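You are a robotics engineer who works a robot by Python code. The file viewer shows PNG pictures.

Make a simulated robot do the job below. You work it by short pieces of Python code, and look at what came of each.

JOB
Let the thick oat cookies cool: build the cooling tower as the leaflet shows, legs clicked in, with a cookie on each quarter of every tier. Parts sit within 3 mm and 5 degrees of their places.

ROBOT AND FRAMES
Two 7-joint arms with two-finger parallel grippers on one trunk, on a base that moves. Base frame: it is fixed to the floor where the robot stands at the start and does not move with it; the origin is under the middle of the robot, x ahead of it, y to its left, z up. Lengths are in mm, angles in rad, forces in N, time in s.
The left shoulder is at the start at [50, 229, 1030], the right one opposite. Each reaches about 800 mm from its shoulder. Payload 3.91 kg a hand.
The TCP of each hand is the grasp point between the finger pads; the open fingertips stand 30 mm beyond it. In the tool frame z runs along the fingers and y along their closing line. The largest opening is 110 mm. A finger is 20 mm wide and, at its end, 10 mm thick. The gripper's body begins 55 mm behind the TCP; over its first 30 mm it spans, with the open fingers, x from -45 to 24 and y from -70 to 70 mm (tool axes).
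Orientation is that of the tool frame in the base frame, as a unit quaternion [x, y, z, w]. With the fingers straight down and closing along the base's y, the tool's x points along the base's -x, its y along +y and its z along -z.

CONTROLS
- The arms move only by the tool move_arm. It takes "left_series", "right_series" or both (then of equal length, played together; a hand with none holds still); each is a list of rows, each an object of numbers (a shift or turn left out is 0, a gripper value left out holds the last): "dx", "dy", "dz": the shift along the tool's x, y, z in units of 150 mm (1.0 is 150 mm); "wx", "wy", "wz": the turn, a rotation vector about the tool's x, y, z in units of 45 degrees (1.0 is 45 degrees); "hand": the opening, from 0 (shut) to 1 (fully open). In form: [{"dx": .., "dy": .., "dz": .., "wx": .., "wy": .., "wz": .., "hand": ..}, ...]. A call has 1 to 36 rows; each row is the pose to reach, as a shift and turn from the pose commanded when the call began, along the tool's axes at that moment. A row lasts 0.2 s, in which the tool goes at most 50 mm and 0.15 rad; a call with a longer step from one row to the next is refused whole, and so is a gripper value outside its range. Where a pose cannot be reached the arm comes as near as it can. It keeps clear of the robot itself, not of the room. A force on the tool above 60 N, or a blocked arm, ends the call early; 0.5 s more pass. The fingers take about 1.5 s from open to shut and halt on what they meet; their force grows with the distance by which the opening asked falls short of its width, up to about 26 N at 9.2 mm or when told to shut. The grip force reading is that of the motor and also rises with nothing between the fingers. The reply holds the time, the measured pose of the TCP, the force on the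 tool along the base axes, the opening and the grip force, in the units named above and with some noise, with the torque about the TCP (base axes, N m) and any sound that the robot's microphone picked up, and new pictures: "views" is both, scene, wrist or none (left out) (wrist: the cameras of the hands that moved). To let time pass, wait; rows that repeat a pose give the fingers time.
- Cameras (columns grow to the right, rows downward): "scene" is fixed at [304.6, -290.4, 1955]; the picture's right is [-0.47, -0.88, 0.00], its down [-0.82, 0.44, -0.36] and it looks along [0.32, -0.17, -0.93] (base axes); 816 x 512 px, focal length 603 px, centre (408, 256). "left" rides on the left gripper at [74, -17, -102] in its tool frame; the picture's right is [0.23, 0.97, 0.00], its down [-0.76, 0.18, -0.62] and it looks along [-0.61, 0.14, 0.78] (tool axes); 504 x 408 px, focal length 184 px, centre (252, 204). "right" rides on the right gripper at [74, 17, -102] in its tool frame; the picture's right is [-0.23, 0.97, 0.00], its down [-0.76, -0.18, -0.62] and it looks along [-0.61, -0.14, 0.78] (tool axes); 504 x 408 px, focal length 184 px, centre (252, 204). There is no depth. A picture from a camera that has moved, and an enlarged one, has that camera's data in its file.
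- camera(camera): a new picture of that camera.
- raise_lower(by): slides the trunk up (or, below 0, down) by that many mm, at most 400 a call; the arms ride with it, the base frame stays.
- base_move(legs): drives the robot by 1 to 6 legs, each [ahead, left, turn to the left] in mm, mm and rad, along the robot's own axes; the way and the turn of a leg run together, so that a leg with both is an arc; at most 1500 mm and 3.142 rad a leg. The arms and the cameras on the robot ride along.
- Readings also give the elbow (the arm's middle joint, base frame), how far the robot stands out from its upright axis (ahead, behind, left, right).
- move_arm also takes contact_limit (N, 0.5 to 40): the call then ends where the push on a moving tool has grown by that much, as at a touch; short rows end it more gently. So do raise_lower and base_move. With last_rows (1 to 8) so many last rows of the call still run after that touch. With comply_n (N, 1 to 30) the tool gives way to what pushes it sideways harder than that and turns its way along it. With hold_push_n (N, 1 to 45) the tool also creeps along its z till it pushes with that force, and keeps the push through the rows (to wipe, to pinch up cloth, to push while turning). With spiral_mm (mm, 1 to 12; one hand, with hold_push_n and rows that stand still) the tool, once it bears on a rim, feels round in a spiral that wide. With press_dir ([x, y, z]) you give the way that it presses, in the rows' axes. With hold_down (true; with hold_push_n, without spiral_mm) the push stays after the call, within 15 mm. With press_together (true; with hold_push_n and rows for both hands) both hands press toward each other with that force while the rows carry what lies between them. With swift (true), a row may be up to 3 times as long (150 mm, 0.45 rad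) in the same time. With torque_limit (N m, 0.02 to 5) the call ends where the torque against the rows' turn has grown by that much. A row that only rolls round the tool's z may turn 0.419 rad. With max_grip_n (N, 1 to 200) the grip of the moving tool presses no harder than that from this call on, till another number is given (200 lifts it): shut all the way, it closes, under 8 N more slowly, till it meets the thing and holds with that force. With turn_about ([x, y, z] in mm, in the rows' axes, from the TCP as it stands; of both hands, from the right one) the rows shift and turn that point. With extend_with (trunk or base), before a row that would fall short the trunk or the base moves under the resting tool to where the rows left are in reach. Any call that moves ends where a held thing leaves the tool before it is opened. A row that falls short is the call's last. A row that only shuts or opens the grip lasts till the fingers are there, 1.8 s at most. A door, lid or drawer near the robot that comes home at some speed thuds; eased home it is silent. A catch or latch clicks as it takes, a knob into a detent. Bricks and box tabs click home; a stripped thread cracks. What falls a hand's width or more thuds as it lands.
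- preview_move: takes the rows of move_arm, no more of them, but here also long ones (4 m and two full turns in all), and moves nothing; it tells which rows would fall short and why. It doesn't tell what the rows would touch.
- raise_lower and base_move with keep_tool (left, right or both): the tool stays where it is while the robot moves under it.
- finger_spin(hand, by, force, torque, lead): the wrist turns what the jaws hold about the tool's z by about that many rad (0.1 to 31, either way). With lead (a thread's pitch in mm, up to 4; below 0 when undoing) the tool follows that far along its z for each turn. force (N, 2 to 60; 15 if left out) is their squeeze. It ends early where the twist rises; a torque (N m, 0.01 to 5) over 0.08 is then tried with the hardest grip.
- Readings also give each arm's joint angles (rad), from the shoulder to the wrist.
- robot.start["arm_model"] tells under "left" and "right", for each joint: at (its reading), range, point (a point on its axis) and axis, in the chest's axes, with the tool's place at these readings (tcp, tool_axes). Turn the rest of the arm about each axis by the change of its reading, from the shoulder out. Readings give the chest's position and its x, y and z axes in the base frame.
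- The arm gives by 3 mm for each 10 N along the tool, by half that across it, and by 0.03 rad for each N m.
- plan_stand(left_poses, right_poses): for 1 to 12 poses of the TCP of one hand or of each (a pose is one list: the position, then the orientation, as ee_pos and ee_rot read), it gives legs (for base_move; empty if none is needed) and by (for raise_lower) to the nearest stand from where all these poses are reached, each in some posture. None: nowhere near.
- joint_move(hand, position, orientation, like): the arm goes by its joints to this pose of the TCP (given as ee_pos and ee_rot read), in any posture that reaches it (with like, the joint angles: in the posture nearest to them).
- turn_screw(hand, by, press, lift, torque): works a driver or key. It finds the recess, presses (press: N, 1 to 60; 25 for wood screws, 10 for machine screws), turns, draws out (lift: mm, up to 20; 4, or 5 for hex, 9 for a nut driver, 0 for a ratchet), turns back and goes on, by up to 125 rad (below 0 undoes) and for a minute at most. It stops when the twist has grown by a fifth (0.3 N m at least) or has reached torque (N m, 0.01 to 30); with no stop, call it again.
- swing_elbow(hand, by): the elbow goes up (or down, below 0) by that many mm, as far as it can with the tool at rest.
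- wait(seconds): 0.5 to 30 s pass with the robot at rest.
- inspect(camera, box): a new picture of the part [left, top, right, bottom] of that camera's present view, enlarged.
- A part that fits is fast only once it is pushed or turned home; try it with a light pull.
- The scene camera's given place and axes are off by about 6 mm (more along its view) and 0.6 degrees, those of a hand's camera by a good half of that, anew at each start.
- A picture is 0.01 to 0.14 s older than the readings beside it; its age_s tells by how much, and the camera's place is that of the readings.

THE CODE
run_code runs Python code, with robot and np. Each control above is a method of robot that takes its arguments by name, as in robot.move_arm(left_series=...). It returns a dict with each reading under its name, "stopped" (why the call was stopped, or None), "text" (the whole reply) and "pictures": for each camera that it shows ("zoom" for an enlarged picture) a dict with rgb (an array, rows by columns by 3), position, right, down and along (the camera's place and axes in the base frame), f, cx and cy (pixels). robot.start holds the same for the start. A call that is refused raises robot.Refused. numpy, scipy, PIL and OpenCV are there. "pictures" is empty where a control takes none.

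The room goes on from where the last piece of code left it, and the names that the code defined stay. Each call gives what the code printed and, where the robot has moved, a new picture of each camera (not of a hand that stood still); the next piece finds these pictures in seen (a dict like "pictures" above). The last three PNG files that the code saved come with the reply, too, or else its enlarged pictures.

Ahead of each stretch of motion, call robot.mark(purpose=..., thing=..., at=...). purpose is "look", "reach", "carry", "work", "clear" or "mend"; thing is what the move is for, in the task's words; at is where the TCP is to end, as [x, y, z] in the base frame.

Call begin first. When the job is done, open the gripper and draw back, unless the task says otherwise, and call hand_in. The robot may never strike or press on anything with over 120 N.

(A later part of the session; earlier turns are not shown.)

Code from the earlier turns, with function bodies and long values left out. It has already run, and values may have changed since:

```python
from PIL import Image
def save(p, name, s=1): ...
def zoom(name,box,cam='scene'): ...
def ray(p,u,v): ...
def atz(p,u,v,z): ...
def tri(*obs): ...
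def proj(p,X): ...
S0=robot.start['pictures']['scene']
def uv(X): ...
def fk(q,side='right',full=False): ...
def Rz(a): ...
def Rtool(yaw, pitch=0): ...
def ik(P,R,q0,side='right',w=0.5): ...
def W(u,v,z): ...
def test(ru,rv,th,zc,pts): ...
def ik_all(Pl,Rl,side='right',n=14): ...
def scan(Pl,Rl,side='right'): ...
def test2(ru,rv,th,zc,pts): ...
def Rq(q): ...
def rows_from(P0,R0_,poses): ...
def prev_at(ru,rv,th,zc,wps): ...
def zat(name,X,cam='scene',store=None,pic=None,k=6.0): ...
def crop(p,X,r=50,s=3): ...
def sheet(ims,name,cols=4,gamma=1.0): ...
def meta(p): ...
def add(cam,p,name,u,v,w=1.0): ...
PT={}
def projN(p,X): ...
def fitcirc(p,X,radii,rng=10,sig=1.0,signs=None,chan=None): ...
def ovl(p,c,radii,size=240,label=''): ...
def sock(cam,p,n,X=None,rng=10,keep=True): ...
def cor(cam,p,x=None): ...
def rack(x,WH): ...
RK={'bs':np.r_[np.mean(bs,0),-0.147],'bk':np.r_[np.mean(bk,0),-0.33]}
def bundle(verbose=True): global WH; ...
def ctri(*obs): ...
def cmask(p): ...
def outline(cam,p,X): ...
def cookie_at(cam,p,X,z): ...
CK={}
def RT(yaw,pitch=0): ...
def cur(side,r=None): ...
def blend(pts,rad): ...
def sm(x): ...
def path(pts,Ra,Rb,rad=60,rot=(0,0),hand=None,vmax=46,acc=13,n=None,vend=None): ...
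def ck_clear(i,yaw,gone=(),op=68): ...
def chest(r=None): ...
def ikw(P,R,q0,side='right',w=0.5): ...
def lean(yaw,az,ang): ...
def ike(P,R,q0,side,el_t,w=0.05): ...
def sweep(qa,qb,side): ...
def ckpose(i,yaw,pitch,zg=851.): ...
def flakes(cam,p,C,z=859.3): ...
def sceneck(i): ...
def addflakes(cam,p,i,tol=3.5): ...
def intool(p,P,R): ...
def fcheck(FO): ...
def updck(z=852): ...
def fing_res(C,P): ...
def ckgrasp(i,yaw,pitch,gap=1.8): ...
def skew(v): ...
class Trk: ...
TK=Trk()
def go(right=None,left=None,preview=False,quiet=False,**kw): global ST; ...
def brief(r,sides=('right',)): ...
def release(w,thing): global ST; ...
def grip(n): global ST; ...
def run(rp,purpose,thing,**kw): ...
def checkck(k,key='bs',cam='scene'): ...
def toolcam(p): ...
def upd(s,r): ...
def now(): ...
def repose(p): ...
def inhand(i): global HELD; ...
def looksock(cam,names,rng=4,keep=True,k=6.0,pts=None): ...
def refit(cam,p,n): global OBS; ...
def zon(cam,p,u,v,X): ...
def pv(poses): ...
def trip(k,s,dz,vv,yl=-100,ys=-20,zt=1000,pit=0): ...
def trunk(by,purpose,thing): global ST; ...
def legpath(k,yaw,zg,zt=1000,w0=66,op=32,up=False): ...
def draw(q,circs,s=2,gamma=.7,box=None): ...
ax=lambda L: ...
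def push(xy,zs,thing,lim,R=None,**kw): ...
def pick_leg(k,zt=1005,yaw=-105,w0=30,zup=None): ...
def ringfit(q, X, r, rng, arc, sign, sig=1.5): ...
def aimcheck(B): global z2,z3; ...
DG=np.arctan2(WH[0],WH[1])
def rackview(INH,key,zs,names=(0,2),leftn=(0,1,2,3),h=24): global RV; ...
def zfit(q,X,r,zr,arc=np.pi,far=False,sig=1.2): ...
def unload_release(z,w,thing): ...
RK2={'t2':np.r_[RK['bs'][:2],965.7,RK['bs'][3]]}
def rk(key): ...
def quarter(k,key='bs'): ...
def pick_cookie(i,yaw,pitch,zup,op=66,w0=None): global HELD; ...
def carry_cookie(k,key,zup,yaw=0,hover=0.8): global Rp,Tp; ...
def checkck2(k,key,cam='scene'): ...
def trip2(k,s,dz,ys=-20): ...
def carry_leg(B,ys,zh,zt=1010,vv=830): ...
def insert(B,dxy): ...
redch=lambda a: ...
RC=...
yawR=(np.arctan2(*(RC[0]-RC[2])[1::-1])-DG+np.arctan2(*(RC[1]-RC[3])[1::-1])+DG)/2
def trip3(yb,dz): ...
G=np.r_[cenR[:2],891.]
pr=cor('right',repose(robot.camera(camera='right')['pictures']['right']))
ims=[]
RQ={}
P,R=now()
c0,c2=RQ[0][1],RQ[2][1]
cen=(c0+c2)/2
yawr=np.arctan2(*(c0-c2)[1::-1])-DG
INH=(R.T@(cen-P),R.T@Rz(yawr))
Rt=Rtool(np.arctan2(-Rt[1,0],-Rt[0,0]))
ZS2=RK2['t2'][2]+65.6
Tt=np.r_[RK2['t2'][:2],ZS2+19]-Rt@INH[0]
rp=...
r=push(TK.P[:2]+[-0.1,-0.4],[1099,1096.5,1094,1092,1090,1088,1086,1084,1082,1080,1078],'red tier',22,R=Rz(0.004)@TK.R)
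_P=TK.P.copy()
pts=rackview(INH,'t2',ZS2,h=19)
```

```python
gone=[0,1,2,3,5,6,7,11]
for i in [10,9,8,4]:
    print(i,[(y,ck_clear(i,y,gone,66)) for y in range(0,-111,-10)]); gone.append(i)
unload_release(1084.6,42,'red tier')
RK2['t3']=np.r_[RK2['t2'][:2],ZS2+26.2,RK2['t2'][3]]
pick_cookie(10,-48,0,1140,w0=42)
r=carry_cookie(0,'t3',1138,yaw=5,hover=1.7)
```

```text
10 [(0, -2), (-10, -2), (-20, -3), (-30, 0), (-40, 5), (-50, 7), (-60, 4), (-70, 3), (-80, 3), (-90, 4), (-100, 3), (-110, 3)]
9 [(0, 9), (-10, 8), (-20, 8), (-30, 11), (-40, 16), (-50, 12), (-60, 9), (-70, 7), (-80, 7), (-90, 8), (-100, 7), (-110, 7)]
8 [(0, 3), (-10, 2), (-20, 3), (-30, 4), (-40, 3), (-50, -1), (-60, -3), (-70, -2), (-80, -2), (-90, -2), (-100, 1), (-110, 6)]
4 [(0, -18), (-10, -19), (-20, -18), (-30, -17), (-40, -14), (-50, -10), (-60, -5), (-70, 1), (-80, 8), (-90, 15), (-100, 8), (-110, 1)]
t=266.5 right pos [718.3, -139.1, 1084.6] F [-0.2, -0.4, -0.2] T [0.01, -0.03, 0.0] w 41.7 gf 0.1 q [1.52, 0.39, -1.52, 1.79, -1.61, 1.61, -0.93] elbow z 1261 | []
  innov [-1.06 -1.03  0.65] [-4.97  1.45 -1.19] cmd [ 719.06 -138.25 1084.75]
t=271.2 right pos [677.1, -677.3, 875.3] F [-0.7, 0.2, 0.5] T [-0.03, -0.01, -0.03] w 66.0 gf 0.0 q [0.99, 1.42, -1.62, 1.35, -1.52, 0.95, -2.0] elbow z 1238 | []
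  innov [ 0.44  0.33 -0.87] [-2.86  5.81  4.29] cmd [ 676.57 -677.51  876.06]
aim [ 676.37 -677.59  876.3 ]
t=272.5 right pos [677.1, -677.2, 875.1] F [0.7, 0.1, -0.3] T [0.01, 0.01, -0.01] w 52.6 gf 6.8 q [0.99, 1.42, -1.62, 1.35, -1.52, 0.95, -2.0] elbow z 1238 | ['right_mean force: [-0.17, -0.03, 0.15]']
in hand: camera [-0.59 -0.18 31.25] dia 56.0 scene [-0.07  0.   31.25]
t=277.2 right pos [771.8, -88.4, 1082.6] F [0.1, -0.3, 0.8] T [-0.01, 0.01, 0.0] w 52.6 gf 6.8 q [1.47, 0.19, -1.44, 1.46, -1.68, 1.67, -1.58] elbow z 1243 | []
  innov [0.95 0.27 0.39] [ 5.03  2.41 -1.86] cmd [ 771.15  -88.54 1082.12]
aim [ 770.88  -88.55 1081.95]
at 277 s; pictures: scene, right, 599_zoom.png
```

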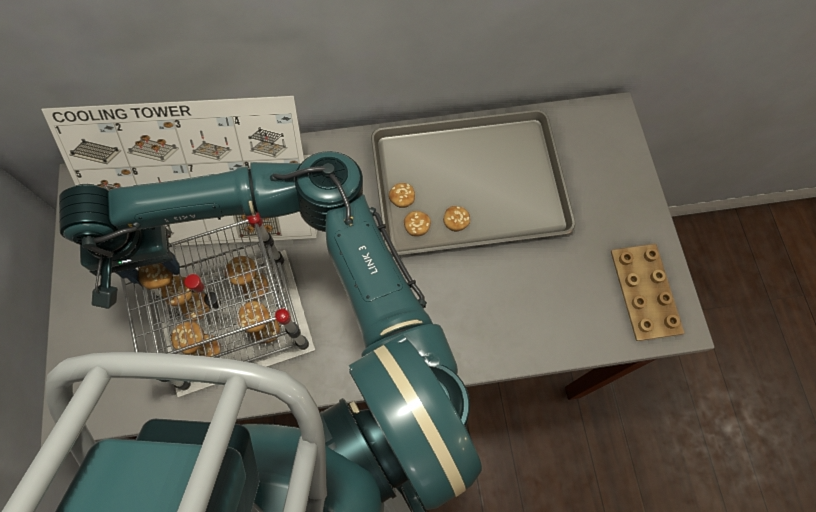

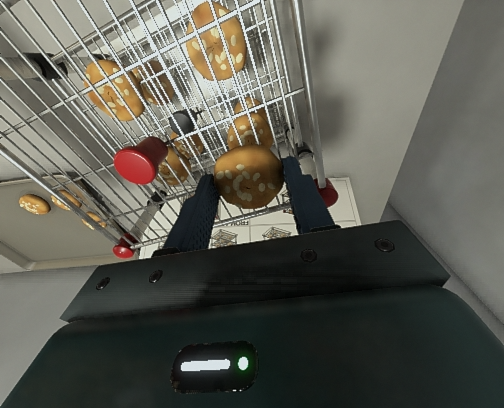

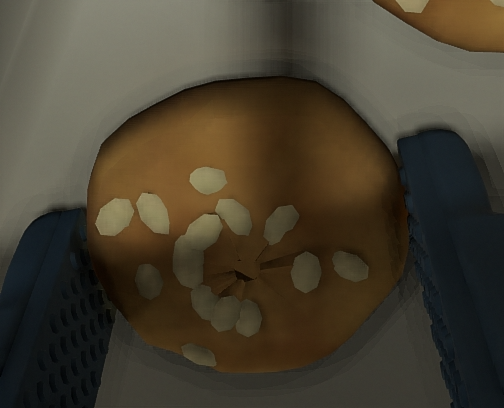

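```python
release(66,'cookie')
pick_cookie(9,-38,0,1138)
checkck2(0,'t3').save('a.png')
r=carry_cookie(3,'t3',1138,yaw=0,hover=1.7)
```

```text
t=282.5 right pos [703.1, -612.5, 875.9] F [0.5, -0.3, 0.2] T [0.03, 0.01, -0.03] w 66.3 gf 0.1 q [0.97, 1.35, -1.54, 1.47, -1.66, 1.0, -1.94] elbow z 1230 | []
  innov [-0.95  1.1  -0.34] [-3.88 -1.45  0.74] cmd [ 703.98 -613.56  876.26]
aim [ 704.21 -613.77  876.3 ]
t=283.6 right pos [703.1, -612.6, 875.7] F [-0.6, -0.3, 0.9] T [0.0, 0.0, -0.03] w 53.3 gf 4.7 q [0.97, 1.35, -1.54, 1.47, -1.66, 1.0, -1.94] elbow z 1230 | ['right_mean force: [0.15, 0.12, -0.07]']
in hand: camera [-1.02  0.61 31.61] dia 56.3 scene [-0.8   0.   31.61]
cookie t3 0 off by [-0.18  1.37] dia 55.4
t=288.2 right pos [682.7, -76.6, 1082.9] F [0.2, 0.6, 0.1] T [0.0, -0.01, 0.01] w 53.3 gf 4.5 q [1.48, 0.2, -1.49, 1.77, -1.65, 1.65, -1.19] elbow z 1251 | []
  innov [-0.17 -0.38  0.68] [ 1.16 -3.48  0.53] cmd [ 682.99  -76.12 1082.5 ]
aim [ 683.06  -76.03 1082.31]
at 288 s; pictures: scene, right, a.png
```

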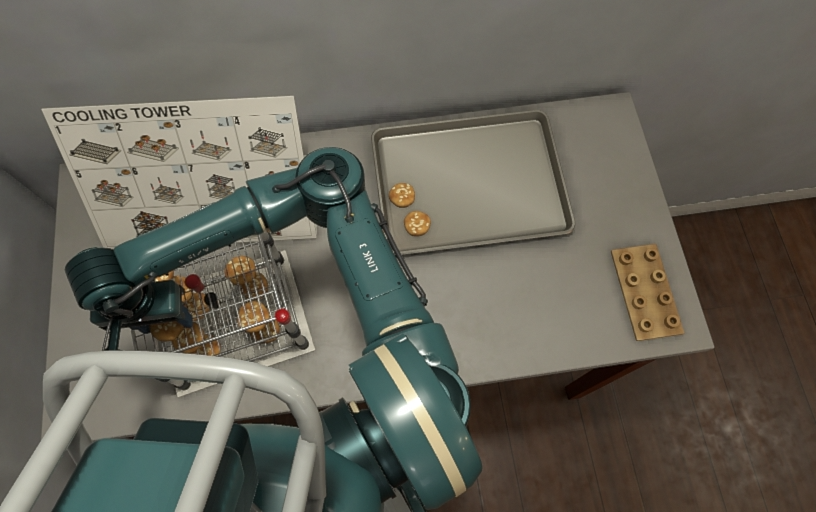

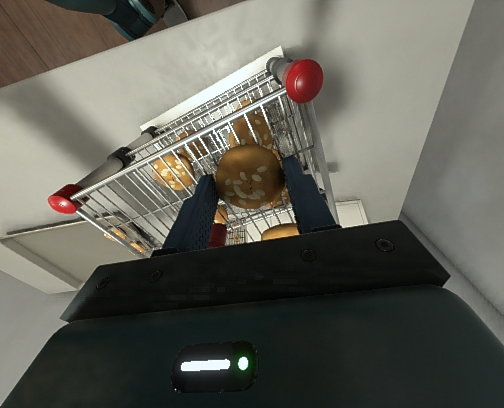

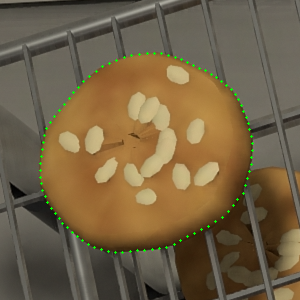

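```python
release(66,'cookie')
pick_cookie(8,-22,0,1138)
checkck2(3,'t3').save('a.png')
r=carry_cookie(1,'t3',1138,yaw=0,hover=1.6)
q=cor('scene',zat('',CK[4],'scene',None,cor('scene',S0)))
```

```text
t=293.3 right pos [731.2, -538.5, 876.3] F [0.3, -0.5, 0.1] T [0.01, 0.03, 0.01] w 66.3 gf 0.2 q [1.02, 1.22, -1.55, 1.54, -1.76, 1.07, -2.0] elbow z 1211 | []
  innov [ 0.15 -0.43 -0.27] [-0.55 -0.49  3.46] cmd [ 732.08 -538.69  876.25]
aim [ 731.99 -538.61  876.3 ]
t=294.7 right pos [731.0, -538.8, 876.1] F [0.4, 0.3, 0.7] T [0.0, -0.04, 0.01] w 52.8 gf 6.3 q [1.02, 1.22, -1.55, 1.54, -1.76, 1.07, -2.0] elbow z 1211 | ['right_mean force: [0.01, -0.06, -0.12]']
in hand: camera [ 0.8  -0.49 31.64] dia 56.2 scene [ 0.27  0.   31.64]
cookie t3 3 off by [-0.42  0.73] dia 55.2
t=299.0 right pos [755.4, -198.9, 1081.7] F [0.0, 0.2, -0.6] T [0.02, -0.01, -0.05] w 52.9 gf 7.1 q [1.46, 0.54, -1.44, 1.77, -1.66, 1.66, -1.53] elbow z 1246 | []
  innov [-0.42  0.69 -0.12] [-0.27  1.16 -5.21] cmd [ 755.17 -199.17 1082.21]
aim [ 755.2  -199.3  1082.24]
at 299 s; pictures: scene, right, a.png
```

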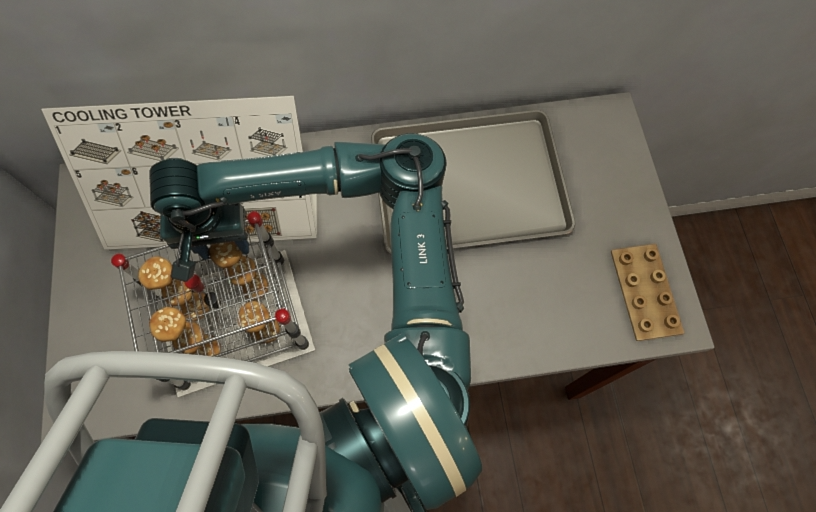

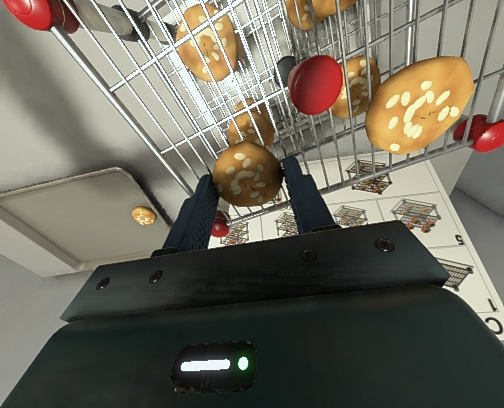

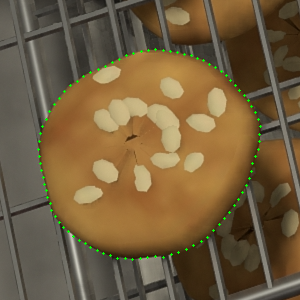

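```python
release(66,'cookie')
pick_cookie(4,-85,0,1138)
checkck2(1,'t3').save('a.png')
r=carry_cookie(2,'t3',1138,yaw=-75,hover=1.4)
```

```text
t=303.8 right pos [801.6, -541.2, 877.7] F [-0.4, 1.0, -0.3] T [0.02, -0.05, -0.01] w 65.9 gf 0.0 q [1.05, 1.02, -1.48, 1.22, -1.71, 1.15, -1.05] elbow z 1190 | []
  innov [-0.34  0.54  0.55] [ 0.5  -2.14 -1.16] cmd [ 801.81 -541.33  876.42]
aim [ 801.88 -541.42  876.3 ]
t=305.1 right pos [801.7, -541.0, 877.7] F [1.2, 0.0, 0.2] T [-0.03, 0.01, 0.01] w 52.3 gf 6.8 q [1.05, 1.02, -1.48, 1.22, -1.71, 1.14, -1.05] elbow z 1190 | ['right_mean force: [0.12, 0.07, -0.09]']
in hand: camera [-0.35  0.53 32.13] dia 57.2 scene [-0.27  0.   32.13]
cookie t3 1 off by [-0.9   0.38] dia 55.1
t=309.2 right pos [668.0, -186.6, 1081.8] F [-0.3, -0.3, -0.2] T [-0.01, 0.0, 0.0] w 52.3 gf 7.0 q [1.45, 0.56, -1.45, 2.08, -1.64, 1.67, 0.06] elbow z 1247 | []
  innov [ 0.88 -0.45 -0.25] [1.17 1.94 0.7 ] cmd [ 667.19 -186.25 1082.51]
aim [ 667.   -186.16 1082.53]
at 309 s; pictures: scene, right, a.png
```

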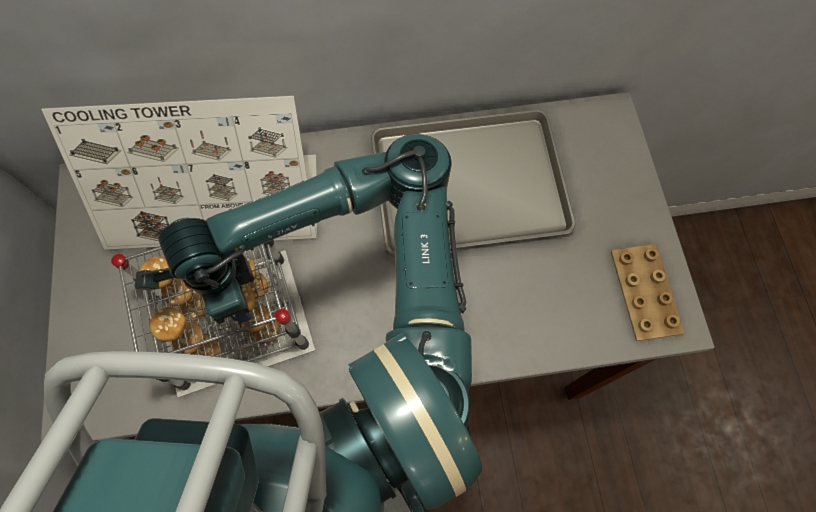

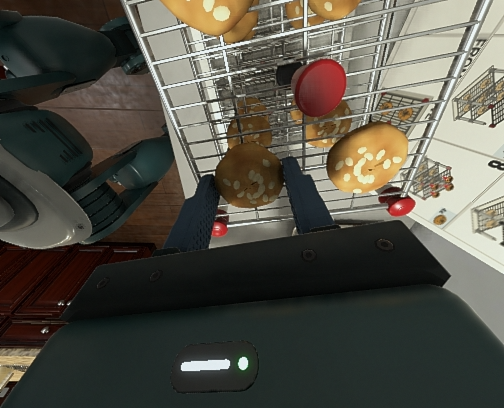

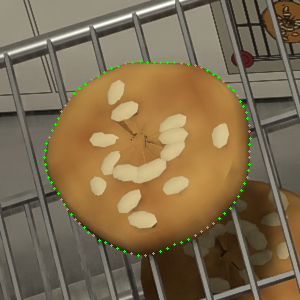

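```python
release(66,'cookie')
E=W(-210,790,1160)
r=run(path([TK.P,TK.P+[0,0,72],E],TK.R,TK.R,rad=[(35,70)],hand=(66,110,60,20)),'clear','cooling tower')
sheet([checkck2(k,'t3') for k in range(4)],'a.png')
for i in range(3):
    X=np.r_[PT['bs%d'%i][:2],ZS2+22]; q=cor('scene',zat('',X,'scene',None,cor('scene',S0))); c,px,s=fitcirc(q,X-[0,0,3],[10.75],3); print('red cap',i,(c-X)[:2],round(s,2))
zs=robot.inspect(camera='scene',box=[90,195,340,400])['pictures']['zoom']
zl_=robot.inspect(camera='left',box=[125,0,280,150])['pictures']['zoom']
save(zs,'b.png',1.5); Image.fromarray(zl_['rgb']).rotate(180).resize((1008,816),Image.LANCZOS).save('c.png')
```

```text
t=312.8 right pos [670.1, -465.2, 1159.6] F [0.4, 0.4, 0.0] T [0.03, -0.01, 0.0] w 108.6 gf 0.1 q [1.47, 1.42, -1.21, 2.11, -1.44, 1.8, -0.75] elbow z 1278 | []
  innov [-2.06 -0.4  -0.33] [5.2  0.35 4.28] cmd [ 672.08 -464.91 1159.88]
cookie t3 0 off by [-0.18  1.37] dia 55.4
cookie t3 1 off by [-1.06  0.39] dia 55.3
cookie t3 2 off by [ 0.06 -0.77] dia 56.0
cookie t3 3 off by [-0.45  0.75] dia 55.2
red cap 0 [0.4  0.19] 0.51
red cap 1 [ 0.87 -0.19] 0.43
red cap 2 [ 0.69 -0.07] 0.47
at 313 s; pictures: scene, right, a.png, b.png, c.png
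```

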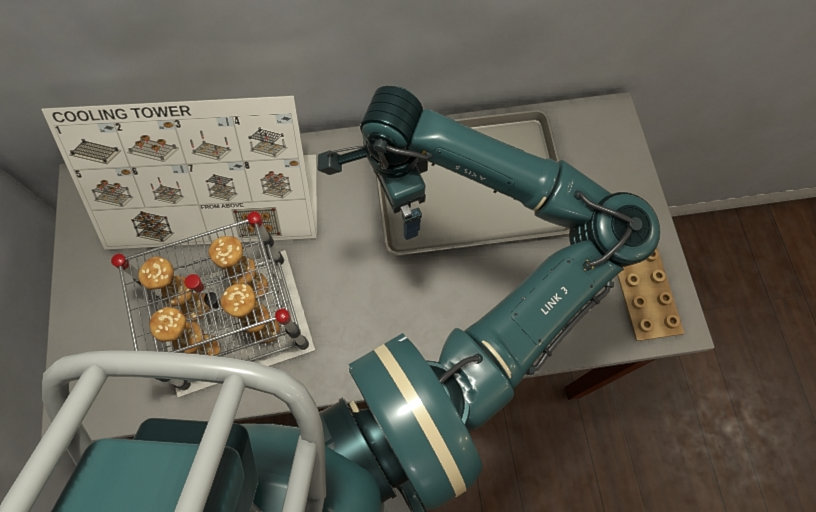

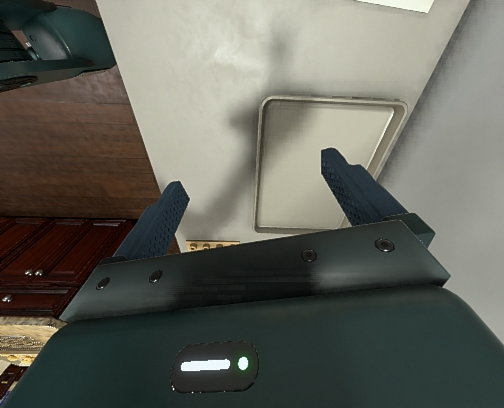

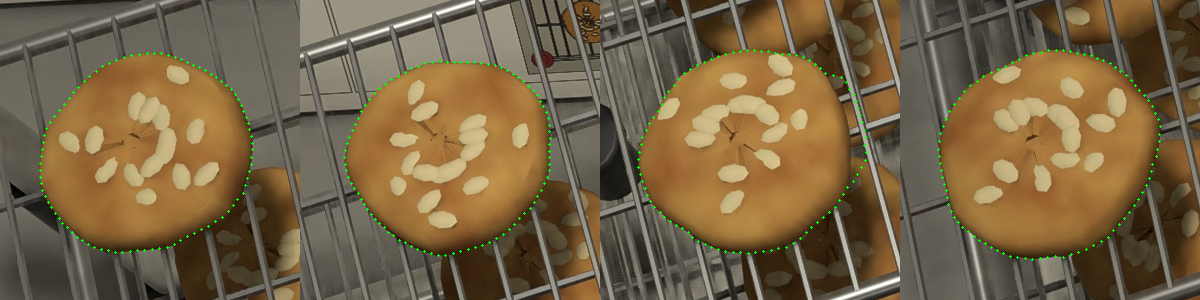

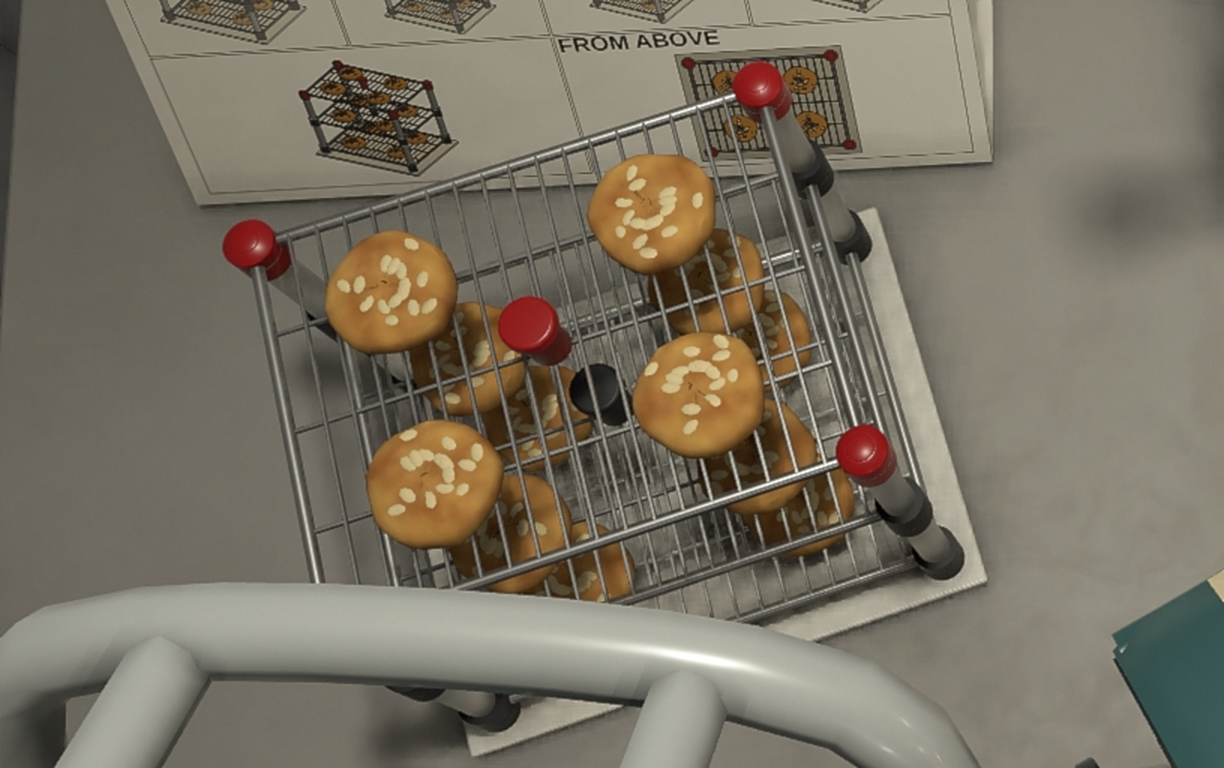

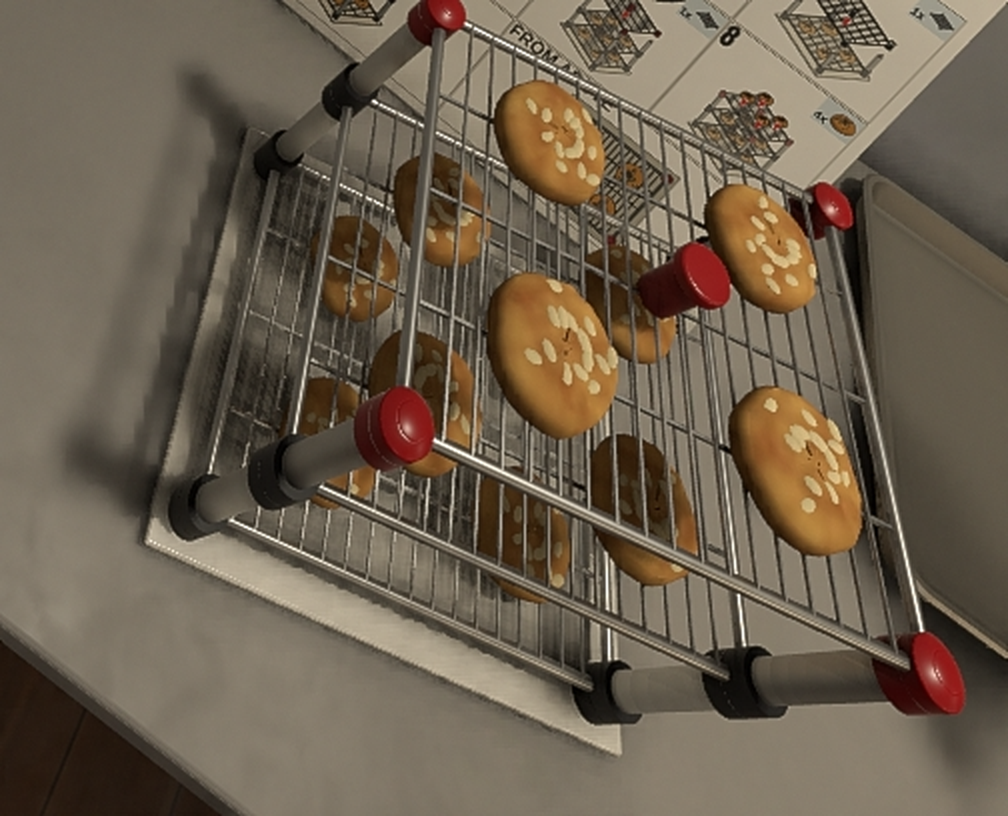

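Request:
hand_in()

```text
Handed in.
```

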